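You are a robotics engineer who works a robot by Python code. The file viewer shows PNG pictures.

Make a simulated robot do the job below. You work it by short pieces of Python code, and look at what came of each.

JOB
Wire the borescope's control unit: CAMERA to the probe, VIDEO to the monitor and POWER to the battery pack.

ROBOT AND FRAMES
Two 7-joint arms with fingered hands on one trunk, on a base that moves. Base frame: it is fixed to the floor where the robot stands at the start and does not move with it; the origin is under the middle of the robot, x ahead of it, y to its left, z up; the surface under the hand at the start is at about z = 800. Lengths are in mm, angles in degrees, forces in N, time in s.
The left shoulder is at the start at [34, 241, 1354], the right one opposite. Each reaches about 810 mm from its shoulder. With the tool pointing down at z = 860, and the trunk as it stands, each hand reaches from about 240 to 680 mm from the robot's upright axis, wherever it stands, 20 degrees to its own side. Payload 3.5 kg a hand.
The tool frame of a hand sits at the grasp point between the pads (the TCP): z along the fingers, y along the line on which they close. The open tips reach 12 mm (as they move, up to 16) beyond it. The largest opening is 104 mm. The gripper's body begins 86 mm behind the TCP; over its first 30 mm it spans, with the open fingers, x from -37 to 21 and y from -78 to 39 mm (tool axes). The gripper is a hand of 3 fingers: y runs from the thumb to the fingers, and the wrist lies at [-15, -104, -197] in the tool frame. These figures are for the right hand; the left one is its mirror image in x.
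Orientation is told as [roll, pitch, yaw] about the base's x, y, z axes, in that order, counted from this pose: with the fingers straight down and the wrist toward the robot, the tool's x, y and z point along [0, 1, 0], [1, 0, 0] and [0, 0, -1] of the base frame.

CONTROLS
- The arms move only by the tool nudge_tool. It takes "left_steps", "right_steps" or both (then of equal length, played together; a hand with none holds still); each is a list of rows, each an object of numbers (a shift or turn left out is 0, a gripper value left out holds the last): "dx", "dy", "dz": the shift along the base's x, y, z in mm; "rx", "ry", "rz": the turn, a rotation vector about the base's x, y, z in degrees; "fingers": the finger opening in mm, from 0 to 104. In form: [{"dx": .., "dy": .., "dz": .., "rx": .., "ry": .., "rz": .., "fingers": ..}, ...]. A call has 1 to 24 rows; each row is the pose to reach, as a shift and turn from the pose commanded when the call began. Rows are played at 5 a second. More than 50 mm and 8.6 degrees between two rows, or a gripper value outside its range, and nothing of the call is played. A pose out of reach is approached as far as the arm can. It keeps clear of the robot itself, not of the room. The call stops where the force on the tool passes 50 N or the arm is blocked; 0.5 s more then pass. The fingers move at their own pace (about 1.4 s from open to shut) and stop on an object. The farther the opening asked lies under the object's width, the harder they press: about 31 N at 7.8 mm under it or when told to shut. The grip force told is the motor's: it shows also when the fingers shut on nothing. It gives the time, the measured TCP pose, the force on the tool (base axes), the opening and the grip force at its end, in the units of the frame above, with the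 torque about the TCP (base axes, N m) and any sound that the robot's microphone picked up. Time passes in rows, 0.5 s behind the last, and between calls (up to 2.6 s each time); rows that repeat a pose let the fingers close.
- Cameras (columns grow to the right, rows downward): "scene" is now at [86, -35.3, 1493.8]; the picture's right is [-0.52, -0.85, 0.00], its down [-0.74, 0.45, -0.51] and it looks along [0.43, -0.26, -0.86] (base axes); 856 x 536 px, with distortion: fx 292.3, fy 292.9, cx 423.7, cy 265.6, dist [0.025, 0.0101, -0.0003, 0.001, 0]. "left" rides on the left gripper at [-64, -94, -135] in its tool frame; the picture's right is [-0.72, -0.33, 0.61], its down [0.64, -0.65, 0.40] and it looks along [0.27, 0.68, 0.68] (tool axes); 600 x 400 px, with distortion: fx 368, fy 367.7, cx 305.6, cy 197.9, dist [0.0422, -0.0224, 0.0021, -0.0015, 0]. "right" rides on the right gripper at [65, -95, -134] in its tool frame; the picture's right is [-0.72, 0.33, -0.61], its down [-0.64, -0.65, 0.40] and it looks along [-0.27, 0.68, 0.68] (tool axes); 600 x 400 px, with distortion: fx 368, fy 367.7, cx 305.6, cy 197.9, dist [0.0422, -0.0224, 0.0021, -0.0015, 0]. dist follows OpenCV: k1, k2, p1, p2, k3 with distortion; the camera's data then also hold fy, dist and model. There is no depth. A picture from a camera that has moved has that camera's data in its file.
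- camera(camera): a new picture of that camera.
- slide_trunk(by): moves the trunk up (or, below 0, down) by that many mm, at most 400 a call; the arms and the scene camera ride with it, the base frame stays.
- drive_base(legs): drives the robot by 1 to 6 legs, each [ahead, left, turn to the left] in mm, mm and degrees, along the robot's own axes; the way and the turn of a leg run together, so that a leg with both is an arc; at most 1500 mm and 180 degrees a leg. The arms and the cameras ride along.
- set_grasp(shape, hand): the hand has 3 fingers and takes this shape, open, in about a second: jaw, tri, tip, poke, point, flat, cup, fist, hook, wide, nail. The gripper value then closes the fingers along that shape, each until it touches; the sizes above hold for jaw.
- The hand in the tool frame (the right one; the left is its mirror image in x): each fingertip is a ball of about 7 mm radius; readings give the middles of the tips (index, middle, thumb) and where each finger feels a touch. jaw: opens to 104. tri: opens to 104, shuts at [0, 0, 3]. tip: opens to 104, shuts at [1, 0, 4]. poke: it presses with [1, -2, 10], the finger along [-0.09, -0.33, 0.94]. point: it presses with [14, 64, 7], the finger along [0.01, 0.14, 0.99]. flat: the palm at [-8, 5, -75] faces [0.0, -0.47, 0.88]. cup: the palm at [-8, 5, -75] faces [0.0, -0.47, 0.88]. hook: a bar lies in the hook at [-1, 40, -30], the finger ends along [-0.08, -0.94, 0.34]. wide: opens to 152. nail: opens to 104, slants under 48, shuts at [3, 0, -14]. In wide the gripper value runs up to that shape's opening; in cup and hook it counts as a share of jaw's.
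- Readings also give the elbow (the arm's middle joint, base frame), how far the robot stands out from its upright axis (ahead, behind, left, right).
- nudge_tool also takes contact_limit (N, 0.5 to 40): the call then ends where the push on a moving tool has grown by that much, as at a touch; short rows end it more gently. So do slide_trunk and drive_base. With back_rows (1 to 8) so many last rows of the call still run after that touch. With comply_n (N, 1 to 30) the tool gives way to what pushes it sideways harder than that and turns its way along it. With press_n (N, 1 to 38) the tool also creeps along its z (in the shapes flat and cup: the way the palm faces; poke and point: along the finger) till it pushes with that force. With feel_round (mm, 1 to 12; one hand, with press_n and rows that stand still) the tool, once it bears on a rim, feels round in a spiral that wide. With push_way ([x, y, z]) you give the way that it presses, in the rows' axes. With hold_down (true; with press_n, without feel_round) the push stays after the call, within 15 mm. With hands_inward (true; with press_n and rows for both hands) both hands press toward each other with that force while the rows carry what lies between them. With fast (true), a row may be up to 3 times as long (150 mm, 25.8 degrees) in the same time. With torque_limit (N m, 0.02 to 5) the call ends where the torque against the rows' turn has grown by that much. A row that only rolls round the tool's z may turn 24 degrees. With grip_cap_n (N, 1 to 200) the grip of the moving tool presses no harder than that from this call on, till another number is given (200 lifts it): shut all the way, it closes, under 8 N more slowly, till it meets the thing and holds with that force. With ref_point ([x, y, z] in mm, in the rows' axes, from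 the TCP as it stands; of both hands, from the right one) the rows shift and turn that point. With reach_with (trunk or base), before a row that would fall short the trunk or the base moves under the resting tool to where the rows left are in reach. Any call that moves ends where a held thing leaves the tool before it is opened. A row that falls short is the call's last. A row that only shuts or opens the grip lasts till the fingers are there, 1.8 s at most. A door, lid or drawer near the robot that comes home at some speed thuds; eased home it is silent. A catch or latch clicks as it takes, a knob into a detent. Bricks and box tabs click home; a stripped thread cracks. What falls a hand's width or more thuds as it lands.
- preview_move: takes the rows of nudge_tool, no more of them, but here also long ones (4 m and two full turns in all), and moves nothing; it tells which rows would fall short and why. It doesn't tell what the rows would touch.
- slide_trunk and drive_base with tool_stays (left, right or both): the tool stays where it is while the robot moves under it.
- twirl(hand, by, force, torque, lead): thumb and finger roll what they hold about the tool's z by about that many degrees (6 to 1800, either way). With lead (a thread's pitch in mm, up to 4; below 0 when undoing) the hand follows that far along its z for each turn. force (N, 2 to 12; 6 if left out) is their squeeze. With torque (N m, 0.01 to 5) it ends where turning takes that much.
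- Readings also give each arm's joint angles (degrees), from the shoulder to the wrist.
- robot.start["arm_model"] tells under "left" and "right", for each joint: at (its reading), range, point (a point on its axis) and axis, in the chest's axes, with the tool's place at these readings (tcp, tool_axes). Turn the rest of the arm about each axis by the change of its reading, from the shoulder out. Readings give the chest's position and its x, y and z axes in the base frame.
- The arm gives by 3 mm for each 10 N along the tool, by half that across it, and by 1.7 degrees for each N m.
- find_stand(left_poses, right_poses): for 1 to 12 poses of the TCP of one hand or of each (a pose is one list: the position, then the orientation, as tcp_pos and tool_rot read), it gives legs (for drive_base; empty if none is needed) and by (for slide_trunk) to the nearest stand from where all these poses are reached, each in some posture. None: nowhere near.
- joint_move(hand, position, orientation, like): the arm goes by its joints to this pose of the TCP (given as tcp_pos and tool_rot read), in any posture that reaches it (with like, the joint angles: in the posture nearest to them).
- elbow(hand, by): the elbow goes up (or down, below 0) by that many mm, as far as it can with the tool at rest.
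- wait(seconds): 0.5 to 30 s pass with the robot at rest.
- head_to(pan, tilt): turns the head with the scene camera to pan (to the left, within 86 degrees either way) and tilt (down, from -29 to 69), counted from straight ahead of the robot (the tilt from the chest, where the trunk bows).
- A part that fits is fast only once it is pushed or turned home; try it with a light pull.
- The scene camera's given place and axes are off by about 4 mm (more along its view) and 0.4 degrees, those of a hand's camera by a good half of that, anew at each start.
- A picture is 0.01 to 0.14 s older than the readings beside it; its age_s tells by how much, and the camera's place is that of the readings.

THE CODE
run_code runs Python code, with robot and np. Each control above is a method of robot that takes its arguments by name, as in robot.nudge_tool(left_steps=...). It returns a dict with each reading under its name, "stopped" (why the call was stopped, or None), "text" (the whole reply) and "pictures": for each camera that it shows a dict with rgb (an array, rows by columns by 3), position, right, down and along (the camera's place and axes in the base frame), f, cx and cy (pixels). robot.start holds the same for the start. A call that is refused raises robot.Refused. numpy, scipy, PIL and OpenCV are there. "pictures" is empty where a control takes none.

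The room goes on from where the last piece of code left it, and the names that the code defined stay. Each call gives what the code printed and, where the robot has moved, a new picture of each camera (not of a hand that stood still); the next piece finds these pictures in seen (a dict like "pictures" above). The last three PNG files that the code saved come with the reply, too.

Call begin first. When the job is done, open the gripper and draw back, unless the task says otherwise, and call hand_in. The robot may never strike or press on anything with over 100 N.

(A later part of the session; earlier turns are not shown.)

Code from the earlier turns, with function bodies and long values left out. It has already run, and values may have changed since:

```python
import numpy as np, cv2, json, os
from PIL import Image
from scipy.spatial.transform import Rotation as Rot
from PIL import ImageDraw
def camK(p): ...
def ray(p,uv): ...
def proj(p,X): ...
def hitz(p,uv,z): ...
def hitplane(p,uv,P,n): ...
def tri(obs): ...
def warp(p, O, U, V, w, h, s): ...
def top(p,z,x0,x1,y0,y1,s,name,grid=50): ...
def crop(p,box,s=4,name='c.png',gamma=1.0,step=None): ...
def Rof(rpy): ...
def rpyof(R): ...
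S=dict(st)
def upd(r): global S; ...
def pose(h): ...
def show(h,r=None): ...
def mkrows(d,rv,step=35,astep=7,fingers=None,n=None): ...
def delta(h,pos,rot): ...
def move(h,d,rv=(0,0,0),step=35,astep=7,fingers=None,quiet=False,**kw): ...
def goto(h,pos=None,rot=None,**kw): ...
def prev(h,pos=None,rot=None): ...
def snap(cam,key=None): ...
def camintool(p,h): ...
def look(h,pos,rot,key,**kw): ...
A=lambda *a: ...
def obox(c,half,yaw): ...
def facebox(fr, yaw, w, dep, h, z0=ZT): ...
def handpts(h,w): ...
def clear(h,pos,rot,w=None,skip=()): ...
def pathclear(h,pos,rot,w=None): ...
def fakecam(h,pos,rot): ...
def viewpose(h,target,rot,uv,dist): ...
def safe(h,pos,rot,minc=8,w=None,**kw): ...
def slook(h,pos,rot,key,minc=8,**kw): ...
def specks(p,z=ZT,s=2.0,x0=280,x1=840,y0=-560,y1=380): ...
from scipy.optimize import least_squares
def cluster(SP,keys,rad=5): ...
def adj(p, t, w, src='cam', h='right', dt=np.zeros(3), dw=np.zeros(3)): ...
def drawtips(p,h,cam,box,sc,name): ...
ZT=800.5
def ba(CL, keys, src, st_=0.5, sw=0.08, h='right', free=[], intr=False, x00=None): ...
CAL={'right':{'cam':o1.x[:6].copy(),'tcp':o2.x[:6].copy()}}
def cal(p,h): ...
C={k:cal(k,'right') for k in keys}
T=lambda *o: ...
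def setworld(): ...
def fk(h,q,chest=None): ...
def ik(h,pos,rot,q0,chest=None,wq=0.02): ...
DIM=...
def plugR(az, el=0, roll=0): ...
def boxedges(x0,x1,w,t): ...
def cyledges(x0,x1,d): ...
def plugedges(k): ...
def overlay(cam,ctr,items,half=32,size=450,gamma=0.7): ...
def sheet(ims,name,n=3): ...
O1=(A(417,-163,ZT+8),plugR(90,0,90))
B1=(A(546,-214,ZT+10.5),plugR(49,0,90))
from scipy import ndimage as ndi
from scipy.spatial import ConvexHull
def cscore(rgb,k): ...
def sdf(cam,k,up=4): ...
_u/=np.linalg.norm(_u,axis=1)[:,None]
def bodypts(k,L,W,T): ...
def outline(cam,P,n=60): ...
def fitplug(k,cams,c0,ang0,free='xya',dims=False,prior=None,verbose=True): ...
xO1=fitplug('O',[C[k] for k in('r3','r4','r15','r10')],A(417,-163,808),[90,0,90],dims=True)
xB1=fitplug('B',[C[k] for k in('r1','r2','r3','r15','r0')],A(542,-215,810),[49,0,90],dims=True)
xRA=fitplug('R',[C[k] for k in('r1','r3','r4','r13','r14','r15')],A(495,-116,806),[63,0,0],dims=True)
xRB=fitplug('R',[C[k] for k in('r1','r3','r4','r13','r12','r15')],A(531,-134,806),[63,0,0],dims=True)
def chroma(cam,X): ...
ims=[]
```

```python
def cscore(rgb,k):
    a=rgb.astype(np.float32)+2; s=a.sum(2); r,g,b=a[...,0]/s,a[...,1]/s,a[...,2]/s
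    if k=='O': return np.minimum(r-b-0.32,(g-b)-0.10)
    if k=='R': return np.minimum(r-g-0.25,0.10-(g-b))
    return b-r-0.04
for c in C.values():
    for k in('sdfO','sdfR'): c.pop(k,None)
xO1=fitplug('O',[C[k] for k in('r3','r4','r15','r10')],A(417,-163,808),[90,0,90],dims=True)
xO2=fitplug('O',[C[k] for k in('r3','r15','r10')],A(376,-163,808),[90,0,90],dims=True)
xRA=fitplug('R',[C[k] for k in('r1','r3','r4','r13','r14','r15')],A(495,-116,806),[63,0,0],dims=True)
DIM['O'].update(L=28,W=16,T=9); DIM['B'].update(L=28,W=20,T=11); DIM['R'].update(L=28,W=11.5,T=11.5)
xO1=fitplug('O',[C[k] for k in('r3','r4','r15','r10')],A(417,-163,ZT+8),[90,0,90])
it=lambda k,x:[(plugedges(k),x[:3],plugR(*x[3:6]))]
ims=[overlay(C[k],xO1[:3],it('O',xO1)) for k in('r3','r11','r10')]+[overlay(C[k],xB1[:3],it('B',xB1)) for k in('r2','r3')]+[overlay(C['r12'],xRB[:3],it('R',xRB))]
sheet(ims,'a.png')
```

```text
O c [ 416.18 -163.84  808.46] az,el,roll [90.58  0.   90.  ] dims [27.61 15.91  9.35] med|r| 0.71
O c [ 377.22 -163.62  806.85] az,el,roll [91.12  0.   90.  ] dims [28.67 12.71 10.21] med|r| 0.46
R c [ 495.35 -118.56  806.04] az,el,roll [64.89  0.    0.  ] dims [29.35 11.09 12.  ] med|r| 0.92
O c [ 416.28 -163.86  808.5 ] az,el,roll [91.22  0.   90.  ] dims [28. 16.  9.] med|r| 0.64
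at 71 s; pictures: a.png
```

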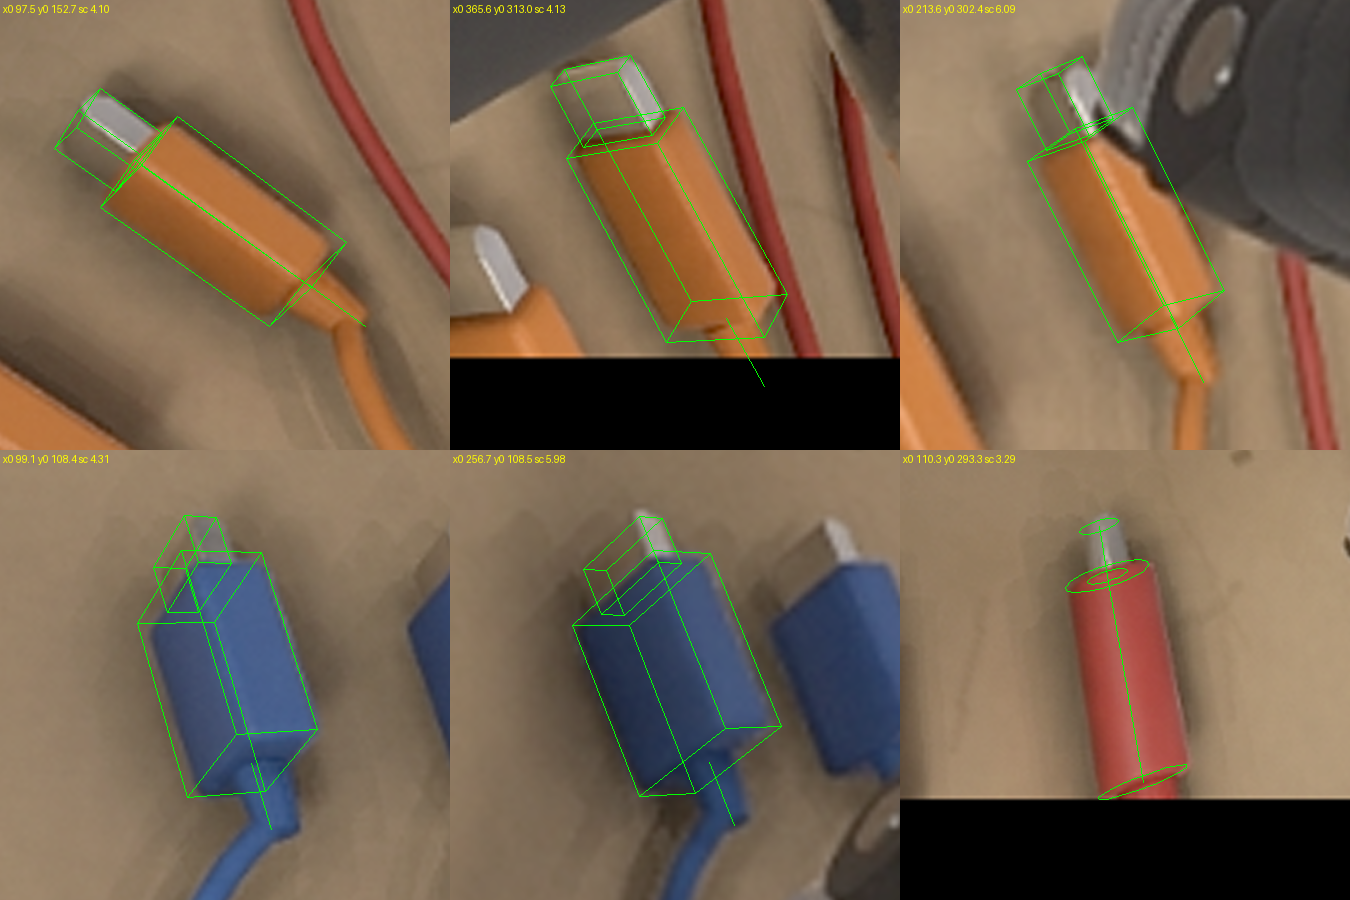

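```python
def okpath(h,d,rv):
    n=int(min(24,max(2,np.ceil(max(np.linalg.norm(d)/25,np.linalg.norm(rv)/5)))))
    r=robot.preview_move(**{h+'_steps':mkrows(d,rv,n=n)})
    if 'every row is in reach' not in r['text']: raise RuntimeError(r['text'])
def mv(h,pos=None,rot=None,minc=15,skip=(),step=25,astep=6,fix=False,**kw):
    p,R=pose(h)
    if pos is None: pos=p
    if rot is None: rot=R
    m=pathclear(h,pos,rot,kw.get('fingers')); m={k:v for k,v in m.items() if k not in skip}
    c0=clear(h,p,R)
    bad={k:v for k,v in m.items() if v<minc and v<c0[k]-1}
    if bad: raise RuntimeError('too near %s'%bad)
    d,rv=delta(h,pos,rot); okpath(h,d,rv)
    r=move(h,d,rv,step=step,astep=astep,quiet=True,**kw)
    if fix and not r['stopped']:
        upd(robot.wait(seconds=0.5)); d,rv=delta(h,pos,rot)
        if np.linalg.norm(d)>0.7 or np.linalg.norm(rv)>0.4: r=move(h,d,rv,quiet=True)
    show(h,r); print('   q',S[h+'_joint angles'],{k:v for k,v in m.items() if v<40})
    if r['stopped'] and 'contact_limit' not in kw: raise RuntimeError(r['stopped'])
    return r
def grip(h,w,**kw):
    r=upd(robot.nudge_tool(**{h+'_steps':[dict(fingers=float(w))]*2},**kw)); show(h,r); print('   tips',r[h+'_fingertips'],r.get(h+'_touch')); return r
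def shot(h,key):
    upd(robot.wait(seconds=0.5)); snap(h,key)
    if h in CAL: C[key]=cal(key,h)
    return C.get(key)
upd(robot.set_grasp(shape='tip',hand='right')); grip('right',28)
mv('right',[480,-215,1020],[0,0,0])
mv('left',[420,330,1050],[0,0,0])
r=upd(robot.slide_trunk(by=-90,tool_stays='both')); print(S['chest position'],S['chest axes'],r['stopped'])
mv('right',[541,-216,900],[0,0,-39])
mv('right',[541,-216,850],[0,0,-39],fix=True)
c=shot('right','r16')
x=fitplug('B',[c],xB1[:3],xB1[3:6])
sheet([overlay(c,x[:3],it('B',x),half=60,size=800)],'a.png',1)
```

```text
right t 74.0 pos [449.5, -199.9, 1109.5] rot [-0.2, 0.0, 29.8] F [-0.6, 0.0, -0.4] M [0.01, 0.03, 0.03] w 28.5 g 0.1 stop None
   tips [[-0.7, 21.4, 3.8], [-9.0, -4.5, -46.6], [0.2, -20.7, 1.9]] None
right t 75.3 pos [478.7, -214.1, 1020.3] rot [0.3, -0.1, 0.0] F [-0.3, 0.0, -0.3] M [0.0, 0.04, 0.01] w 28.9 g 0.1 stop None
   q [53.0, 49.9, -69.4, 112.4, 31.0, -70.7, 64.1] {}
left t 76.4 pos [419.7, 331.0, 1050.0] rot [-0.1, 0.0, 0.0] F [-0.1, -0.1, 0.7] M [-0.02, -0.02, 0.0] w 103.5 g 0.1 stop None
   q [5.6, 41.3, -1.5, 124.4, 32.6, -83.6, 23.0] {}
[29.4, -0.1, 1271.7] [[0.9968, 0.0, -0.0805], [0.0, 1.0, 0.0], [0.0805, 0.0, 0.9968]] None
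right t 80.3 pos [541.2, -217.0, 900.8] rot [-0.2, 0.2, -38.9] F [0.0, 0.2, -0.4] M [0.03, 0.05, 0.0] w 28.9 g 0.1 stop None
   q [55.6, 31.2, -67.5, 92.0, 20.7, -92.5, 91.6] {}
right t 82.4 pos [541.0, -218.0, 851.1] rot [-0.3, 0.1, -39.3] F [-0.1, -0.1, 0.5] M [-0.01, 0.0, 0.0] w 28.9 g 0.0 stop None
   q [53.0, 29.2, -70.2, 85.9, 17.7, -86.7, 94.1] {'table': 37.5}
B c [ 541.42 -216.18  810.43] az,el,roll [51.33  0.   90.  ] dims [28. 20. 11.] med|r| 0.23
at 83 s; pictures: scene, right, left, a.png
```

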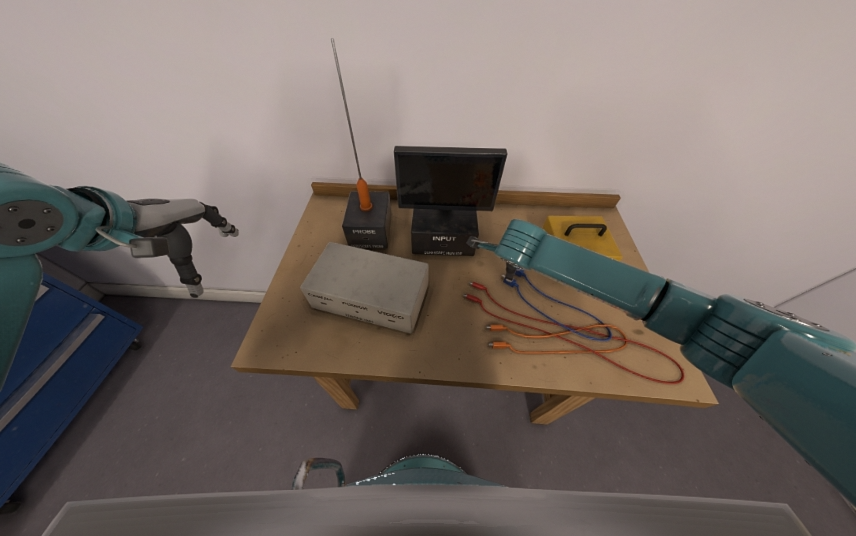

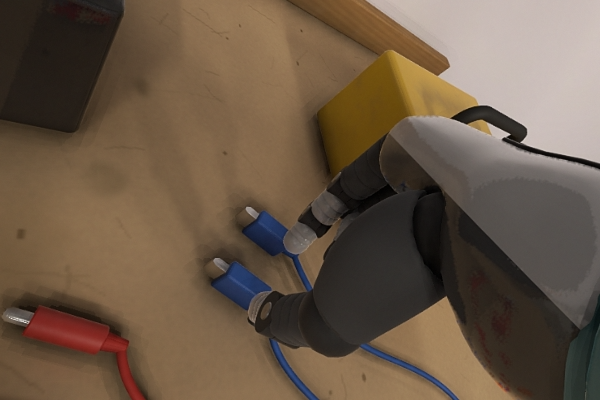

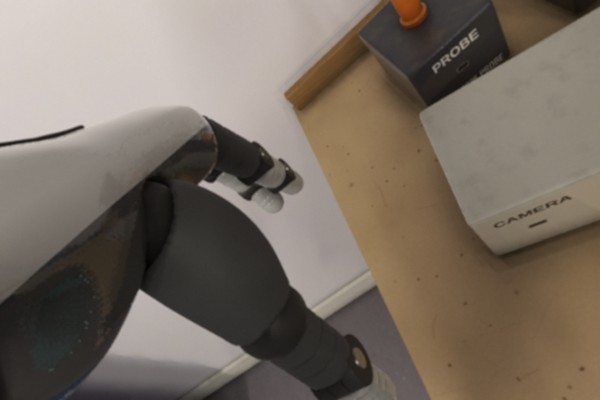

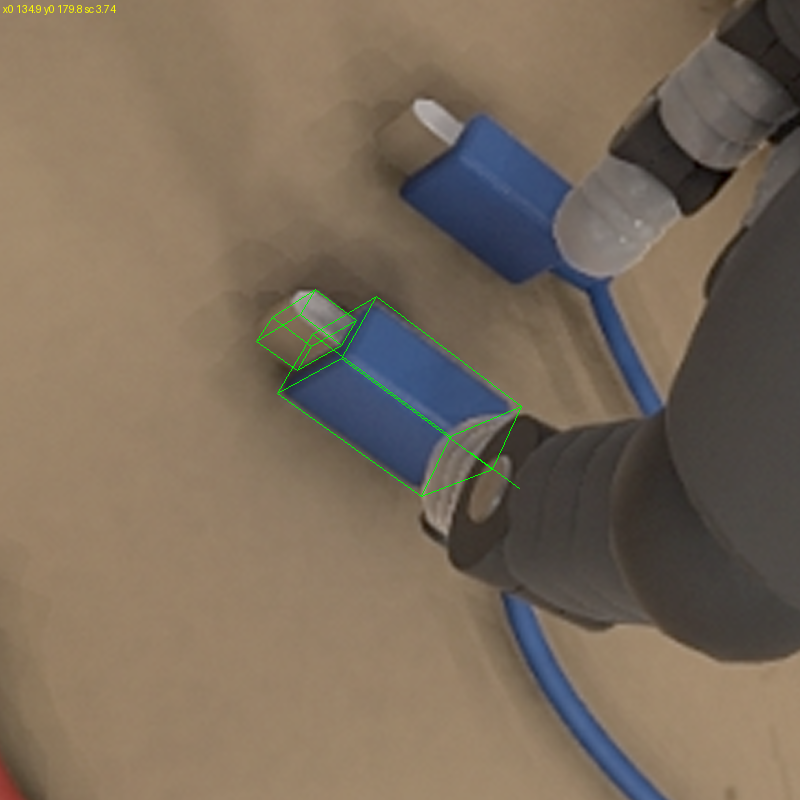

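```python
ax=plugR(*x[3:6])[:,0]
g=x[:3]-2*ax; g[2]=815.5
mv('right',g+A(0,0,12),[0,0,-39],skip=('table',),fix=True)
mv('right',g,[0,0,-39],skip=('table',),step=4,contact_limit=4)
c=shot('right','t1')
grip('right',0,grip_cap_n=20)
c2=shot('right','t2')
move('right',[0,0,40],step=10)
c3=shot('right','t3'); print(S['right_fingertips'],S.get('right_touch'))
sheet([np.array(crop(q,(150,150,380,380),2,None,0.7)) for q in(c,c2,c3)],'a.png')
```

```text
right t 84.7 pos [540.2, -218.3, 827.6] rot [0.4, 0.0, -39.3] F [-1.0, -0.6, -0.1] M [-0.02, 0.01, 0.0] w 28.9 g 0.1 stop None
   q [50.9, 28.4, -70.5, 82.7, 15.7, -82.7, 95.1] {}
right t 86.0 pos [539.3, -217.5, 815.2] rot [-0.3, 0.1, -38.9] F [0.0, 0.5, 1.0] M [0.02, -0.02, -0.01] w 28.9 g 0.1 stop None
   q [51.1, 27.6, -72.5, 80.3, 15.8, -81.0, 95.6] {}
right t 88.5 pos [539.3, -217.5, 815.2] rot [-0.3, 0.1, -38.9] F [-0.2, 0.2, -0.1] M [-0.01, 0.0, -0.03] w 5.1 g 20.1 stop None
   tips [[0.4, 8.7, 4.1], [-9.0, -3.3, -53.5], [-0.3, -11.6, 2.7]] [[0.8, 5.2, 3.5], None, [0.4, -6.3, 3.4]]
right t 90.2 pos [539.8, -217.4, 856.0] rot [-0.2, 0.0, -38.9] F [0.3, 0.9, -0.1] M [-0.01, 0.01, 0.03] w 5.1 g 19.7 stop None
[[0.4, 8.7, 4.1], [-9.7, -0.5, -59.5], [-0.3, -11.6, 2.7]] [[1.3, 4.8, 4.1], None, [-0.3, -5.9, 3.2]]
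at 91 s; pictures: scene, right, a.png
```

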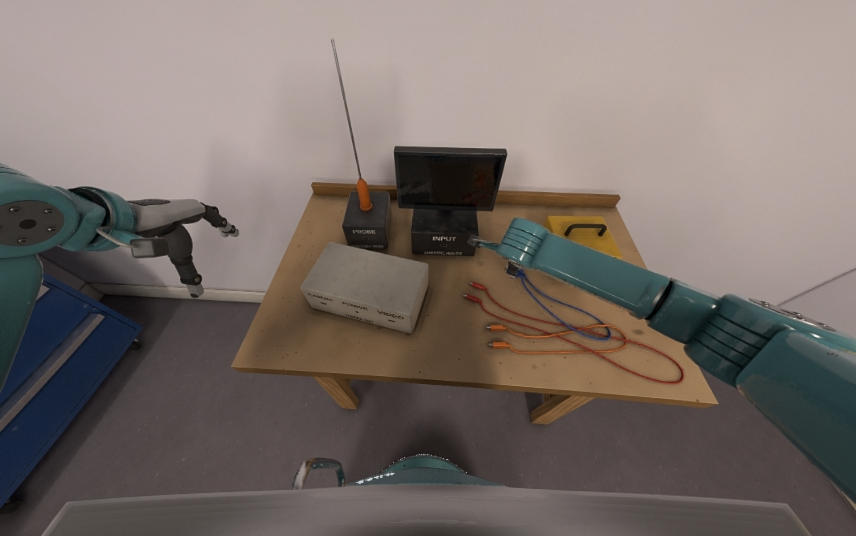

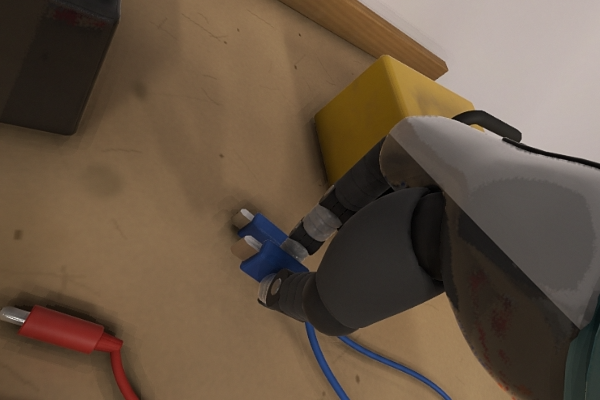

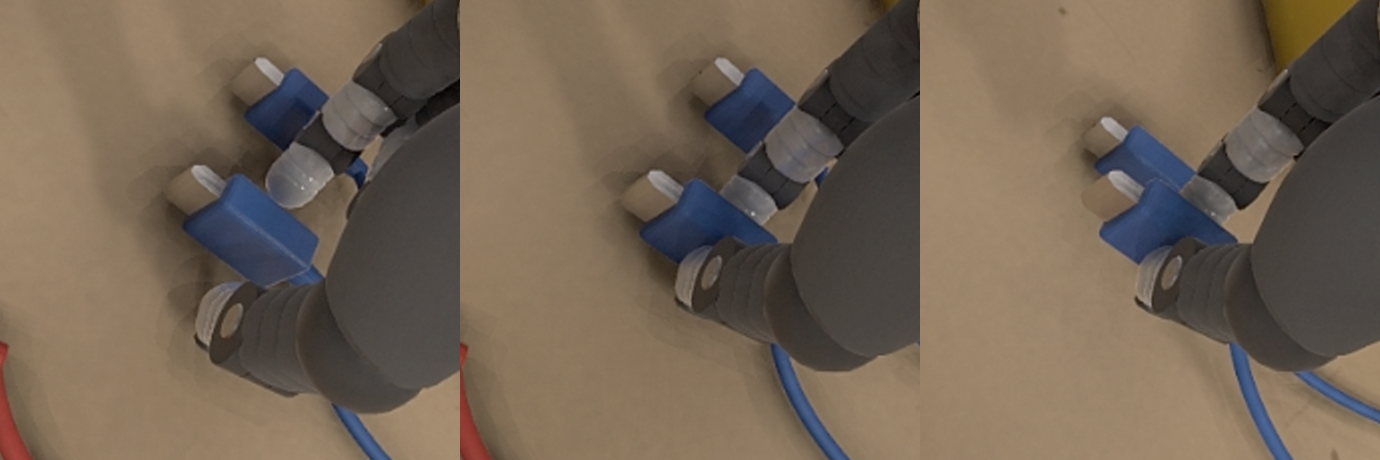

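```python
mv('right',[480,-270,960],[0,0,-30],step=15)
mv('right',[400,-360,1060],[0,0,-30],step=15)
c=shot('right','t4')
p=snap('scene','s3'); crop(p,(440,200,720,420),5,'a.png',0.8)
```

```text
right t 93.2 pos [480.2, -269.3, 959.5] rot [-0.1, -0.2, -30.2] F [-0.7, -0.2, 0.9] M [0.02, -0.01, -0.01] w 5.1 g 20.1 stop None
   q [55.0, 50.7, -64.2, 117.4, 28.4, -94.2, 87.1] {}
right t 95.8 pos [399.4, -360.2, 1059.7] rot [0.4, 0.3, -29.8] F [1.1, -0.5, -0.4] M [-0.02, -0.02, 0.02] w 5.1 g 19.9 stop None
   q [57.0, 80.3, -53.0, 137.2, 49.3, -89.8, 83.3] {}
at 96 s; pictures: scene, right, a.png
```

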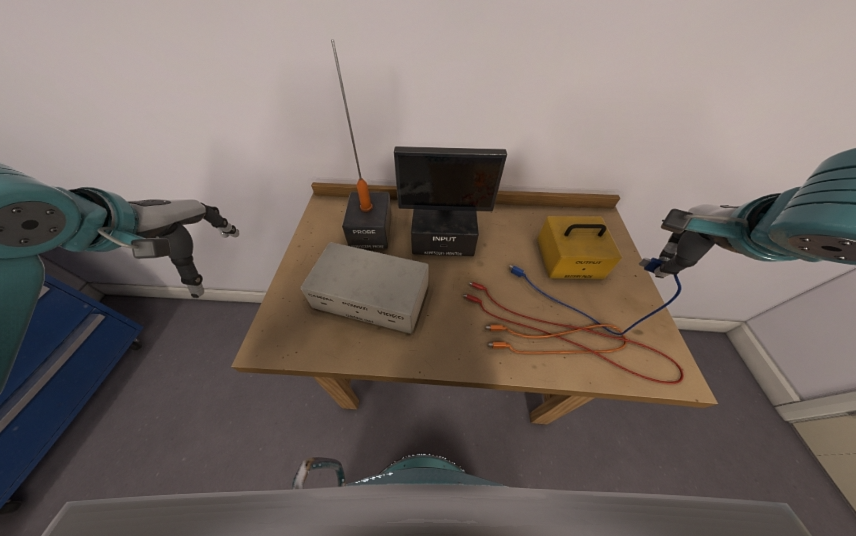

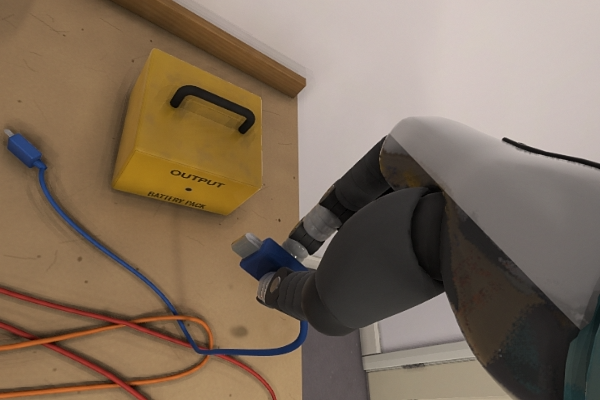

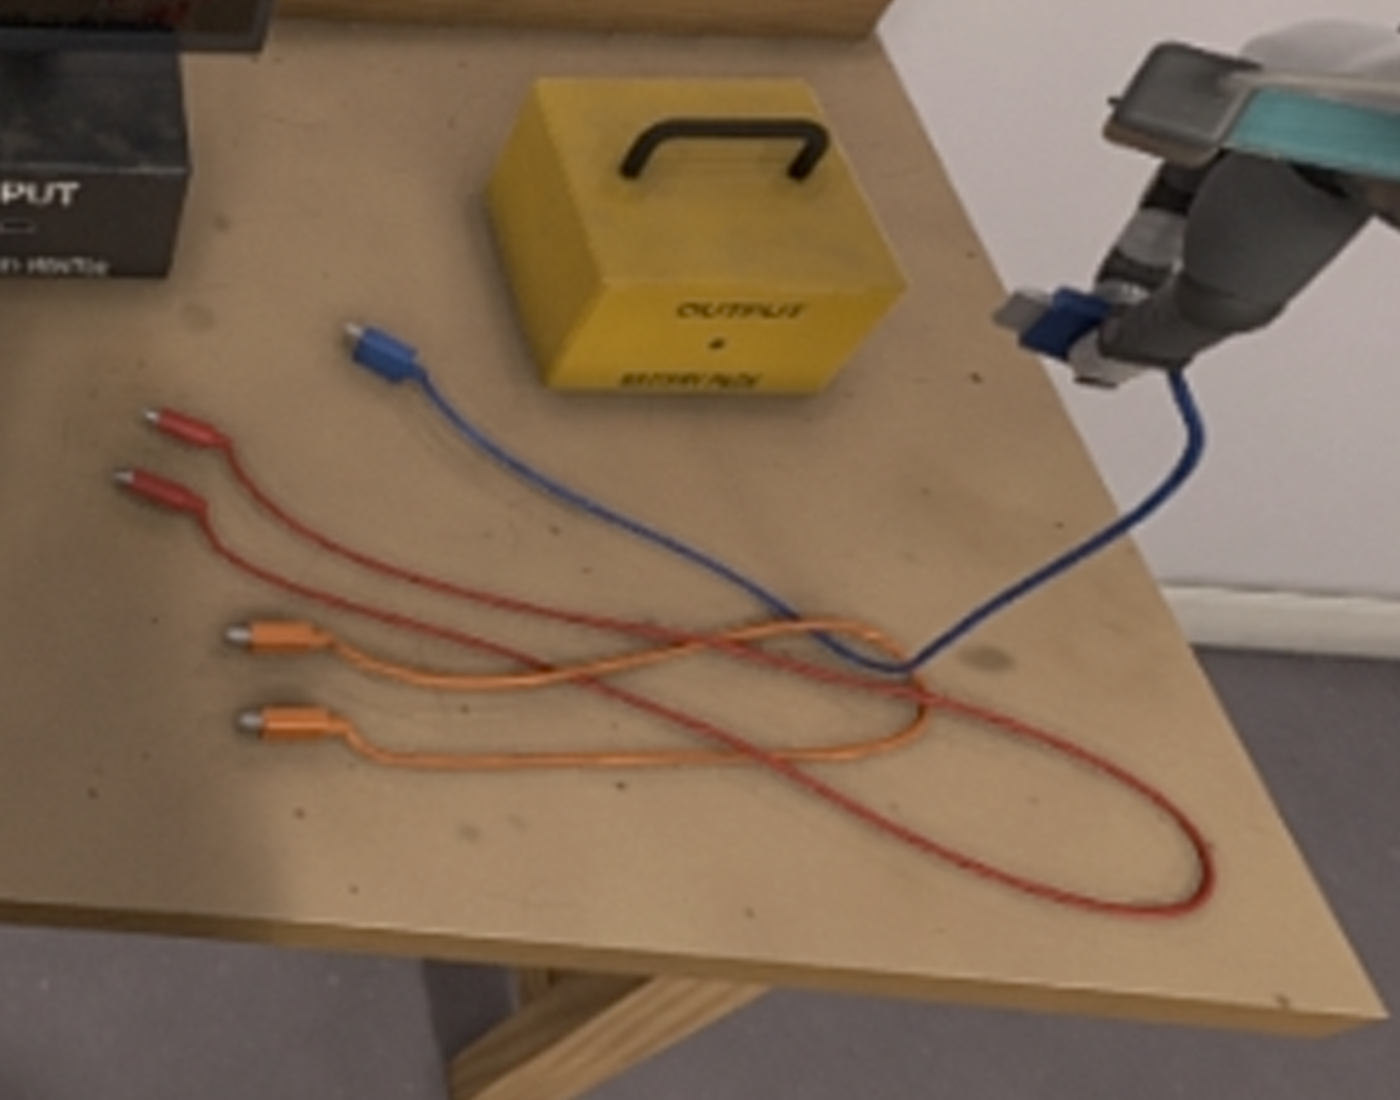

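```python
def scene(key,box,s=4,name='a.png'):
    p=snap('scene',key); crop(p,box,s,name,0.8); return p
mv('right',[385,-400,1070],[0,0,-30],step=15)
r=upd(robot.slide_trunk(by=110,contact_limit=5)); show('right')
scene('t5',(440,200,720,420),3.5,'a.png')
r=upd(robot.slide_trunk(by=90,contact_limit=5)); show('right')
scene('t6',(440,200,720,420),3.5,'b.png')
```

```text
right t 97.4 pos [385.0, -399.8, 1071.0] rot [-0.1, 0.0, -29.7] F [0.2, -0.4, -0.7] M [0.01, 0.02, -0.03] w 5.1 g 20.3 stop None
   q [55.9, 91.1, -51.9, 137.0, 53.8, -80.9, 79.1] {}
right t 105.3 pos [385.2, -401.0, 1179.6] rot [-0.1, 0.0, -29.7] F [0.1, 0.4, 0.4] M [-0.01, 0.01, -0.03] w 4.9 g 19.4 stop None
right t 111.6 pos [385.1, -401.5, 1270.7] rot [-0.1, 0.0, -29.7] F [0.2, -0.4, -1.0] M [0.0, -0.01, 0.03] w 4.9 g 20.5 stop None
at 112 s; pictures: scene, right, left, a.png, b.png
```

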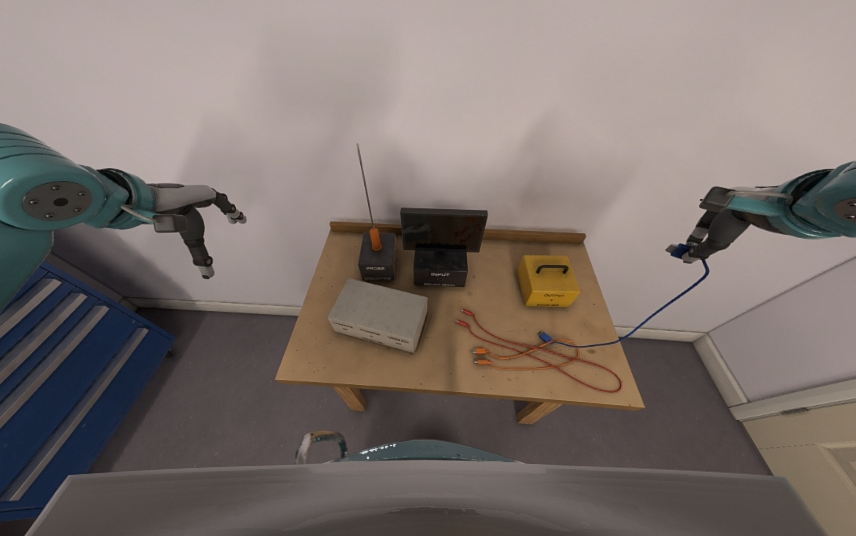

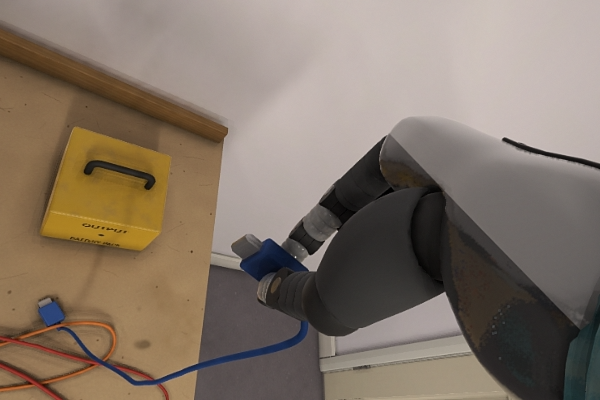

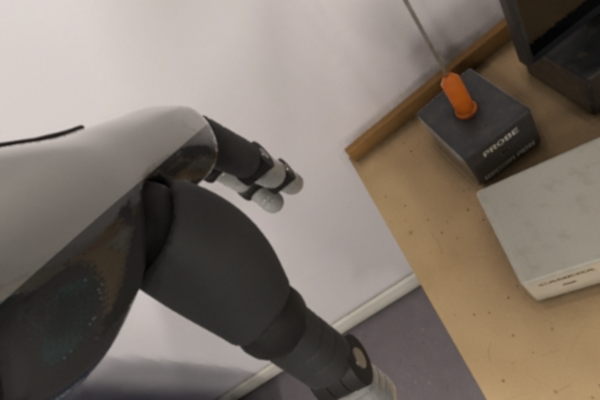

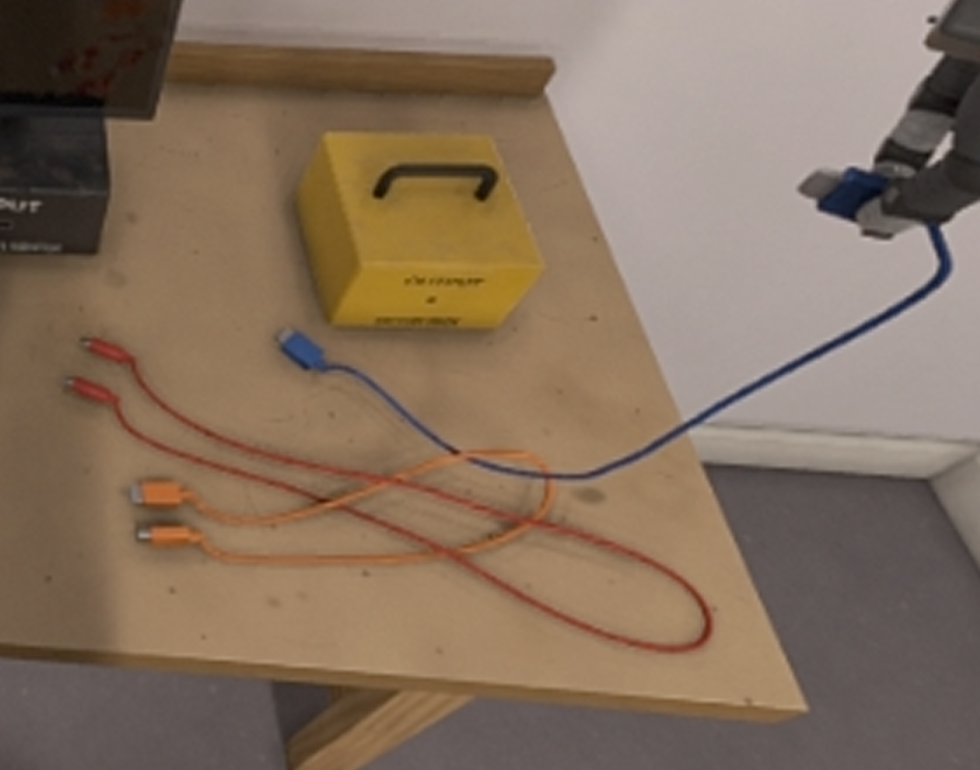

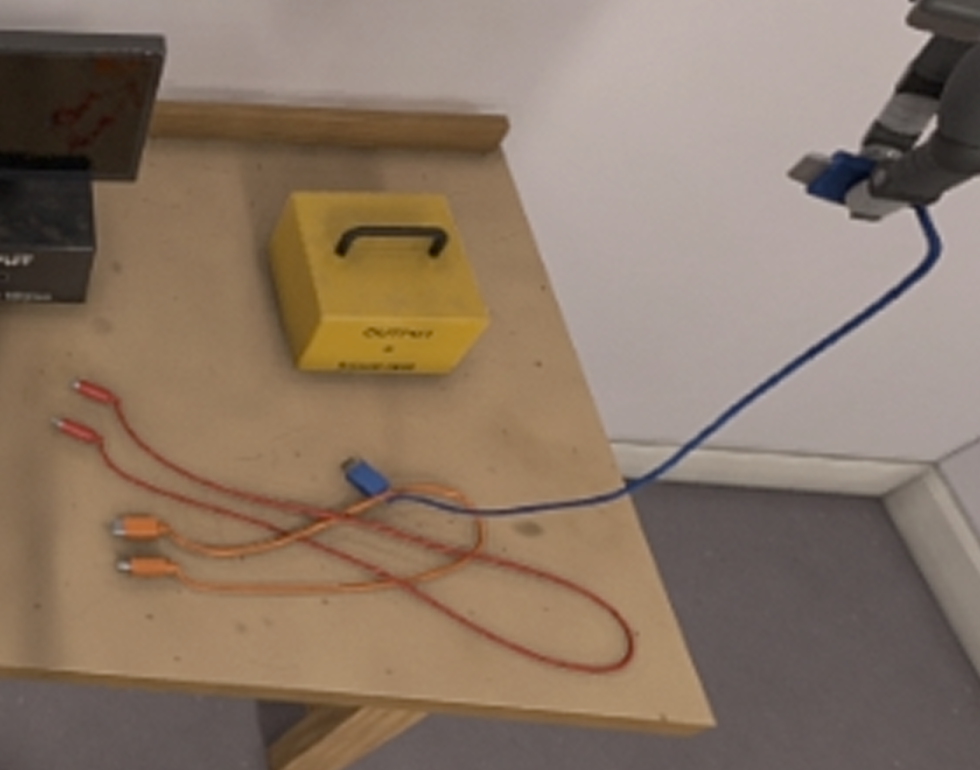

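```python
r=upd(robot.slide_trunk(by=50,contact_limit=5)); show('right')
c=shot('right','t5'); crop(c,(0,250,220,400),5,'a.png',0.8)
r=upd(robot.slide_trunk(by=50,contact_limit=5)); show('right')
c=shot('right','t6'); crop(c,(0,250,220,400),5,'b.png',0.8)
```

```text
right t 115.3 pos [385.2, -401.1, 1320.0] rot [-0.1, 0.0, -29.7] F [-0.3, -0.7, -0.6] M [0.01, -0.01, -0.01] w 4.9 g 19.9 stop None
right t 119.9 pos [385.1, -402.2, 1371.1] rot [-0.1, 0.0, -29.7] F [-0.3, 0.3, -0.4] M [0.02, 0.0, 0.01] w 4.9 g 19.8 stop None
at 121 s; pictures: scene, right, left, a.png, b.png
```

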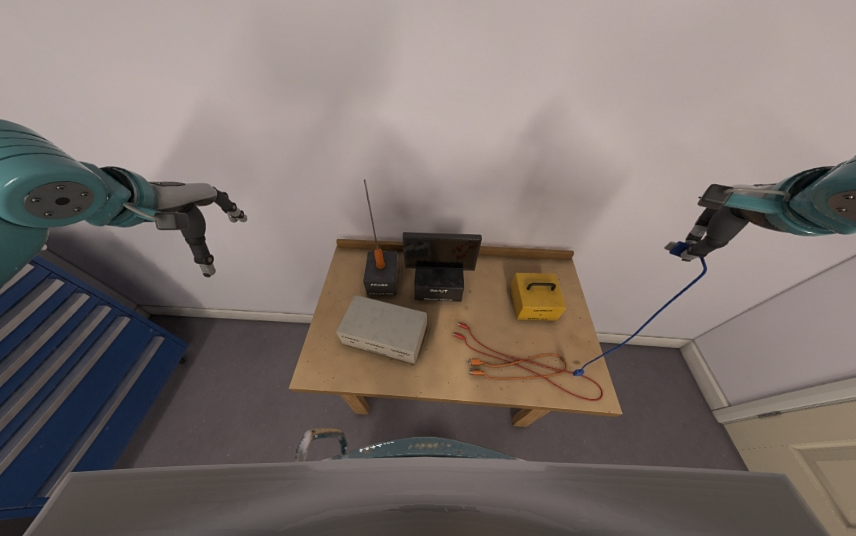

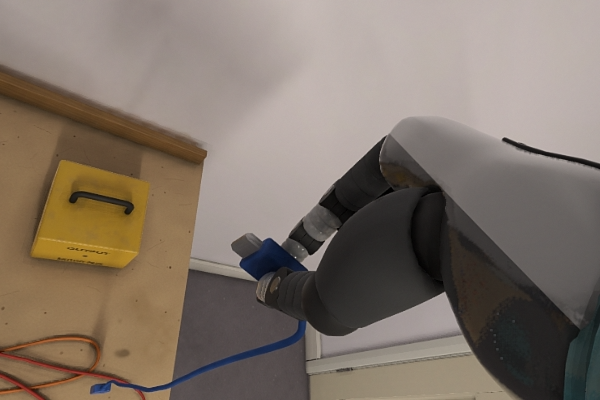

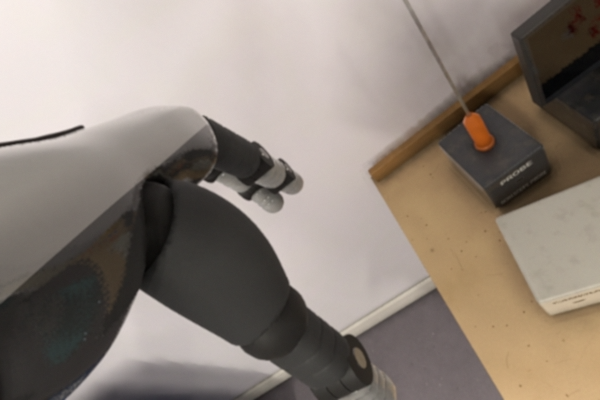

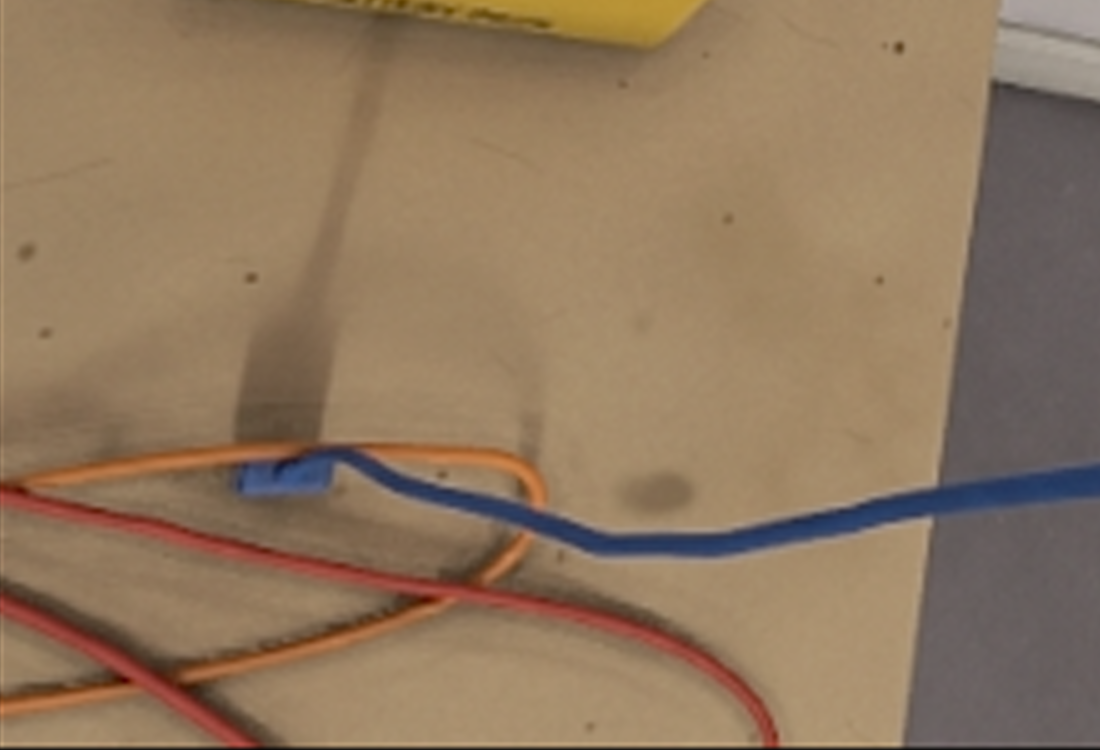

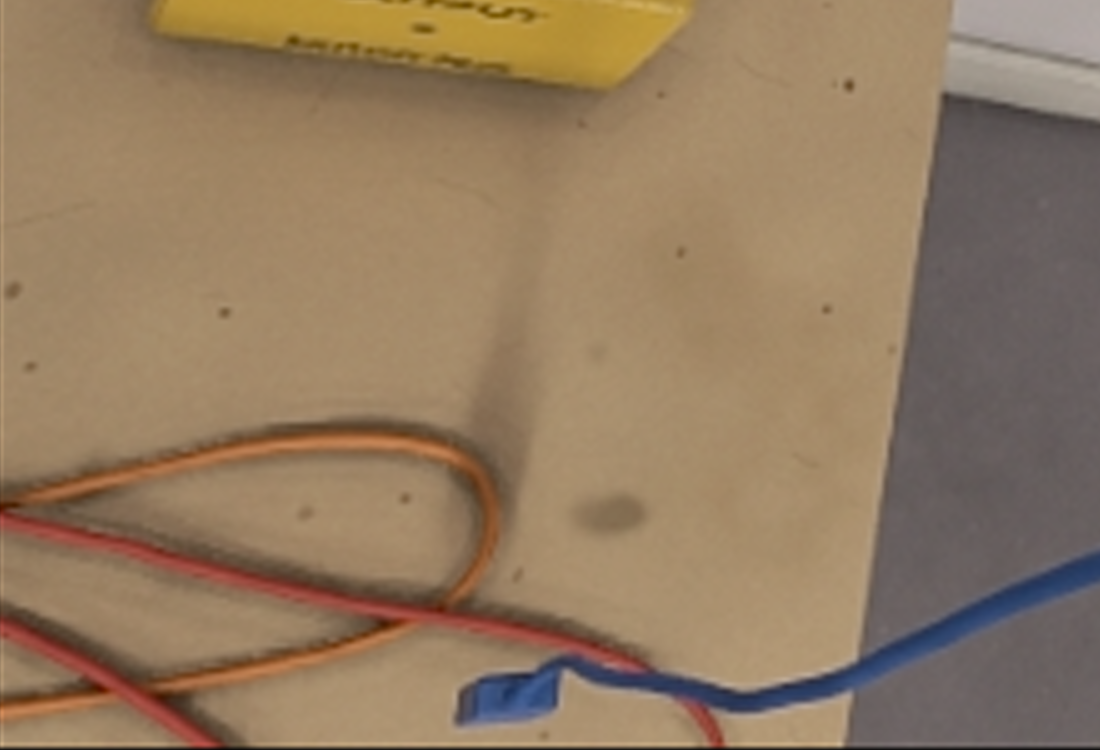

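```python
mv('right',[490,-240,1371],[0,0,-30],step=12)
mv('right',[600,-215,1360],[0,0,-30],step=10)
upd(robot.wait(seconds=2))
mv('right',[600,-215,1325],[0,0,-30],step=8)
mv('right',[565,-250,1280],[0,0,-30],step=8)
scene('t5',(440,220,720,420),4,'a.png')
```

```text
right t 125.9 pos [491.0, -237.1, 1369.9] rot [0.0, -0.2, -30.1] F [0.7, 0.2, 0.1] M [0.0, -0.01, 0.03] w 4.9 g 20.2 stop None
   q [56.6, 36.5, -47.3, 111.9, 30.0, -112.2, 72.8] {}
right t 129.3 pos [598.2, -217.6, 1361.2] rot [0.0, -0.2, -30.1] F [-0.3, 1.2, -0.2] M [-0.01, 0.0, 0.01] w 4.9 g 20.3 stop None
   q [66.3, 23.4, -52.4, 79.3, 25.9, -97.0, 64.5] {}
right t 133.6 pos [599.7, -213.3, 1324.4] rot [0.3, 0.1, -29.9] F [0.2, -0.2, -0.8] M [0.0, 0.01, -0.03] w 4.9 g 20.1 stop None
   q [62.9, 22.9, -53.1, 77.5, 24.1, -92.8, 65.3] {}
right t 135.9 pos [565.5, -249.9, 1280.5] rot [0.2, 0.1, -29.9] F [0.3, 0.6, -1.0] M [0.0, 0.02, -0.02] w 4.9 g 20.6 stop None
   q [54.1, 31.5, -52.0, 87.9, 23.4, -90.5, 67.6] {}
at 137 s; pictures: scene, right, a.png
```

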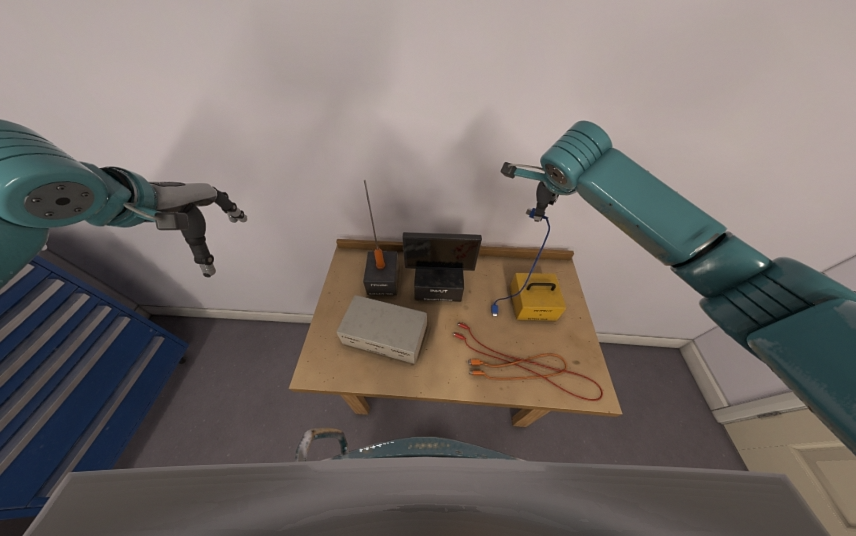

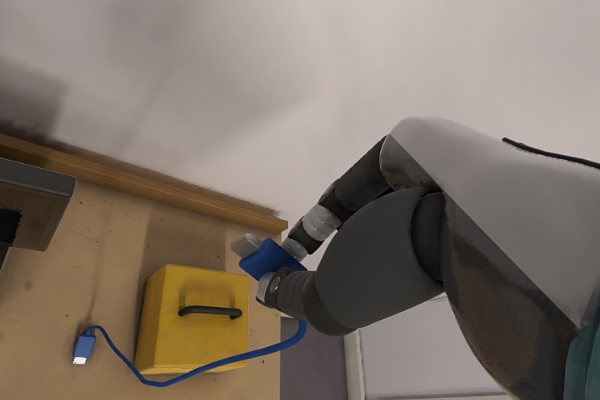

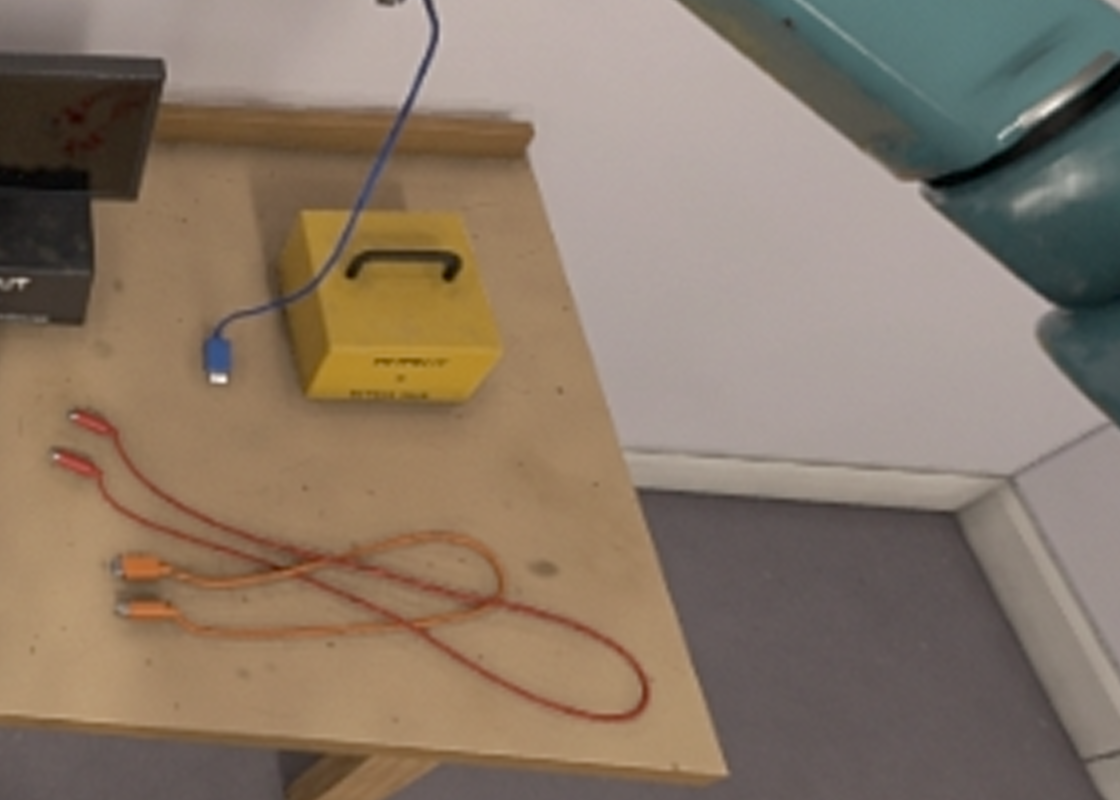

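```python
mv('right',[565,-230,1315],[0,0,-30],step=8)
mv('right',[470,-290,1290],[0,0,-30],step=8)
mv('right',[450,-330,1230],[0,0,-30],step=8)
scene('t5',(440,220,720,420),4,'a.png')
```

```text
right t 138.6 pos [566.6, -232.5, 1315.5] rot [-0.4, -0.1, -29.9] F [0.8, -1.0, -0.8] M [0.0, -0.04, 0.0] w 4.9 g 20.4 stop None
   q [57.6, 28.9, -51.5, 89.2, 23.9, -96.4, 67.4] {}
right t 142.1 pos [469.4, -288.0, 1290.2] rot [0.4, -0.1, -30.3] F [0.5, 0.0, -1.1] M [0.02, -0.03, -0.01] w 4.9 g 19.8 stop None
   q [43.0, 47.6, -47.3, 115.2, 27.1, -97.8, 75.0] {}
right t 144.9 pos [448.9, -330.2, 1229.0] rot [-0.2, -0.3, -29.7] F [-0.2, 0.2, -1.2] M [-0.02, 0.01, 0.01] w 4.9 g 20.1 stop None
   q [34.2, 55.5, -49.0, 114.2, 24.4, -84.8, 77.1] {}
at 145 s; pictures: scene, right, a.png
```

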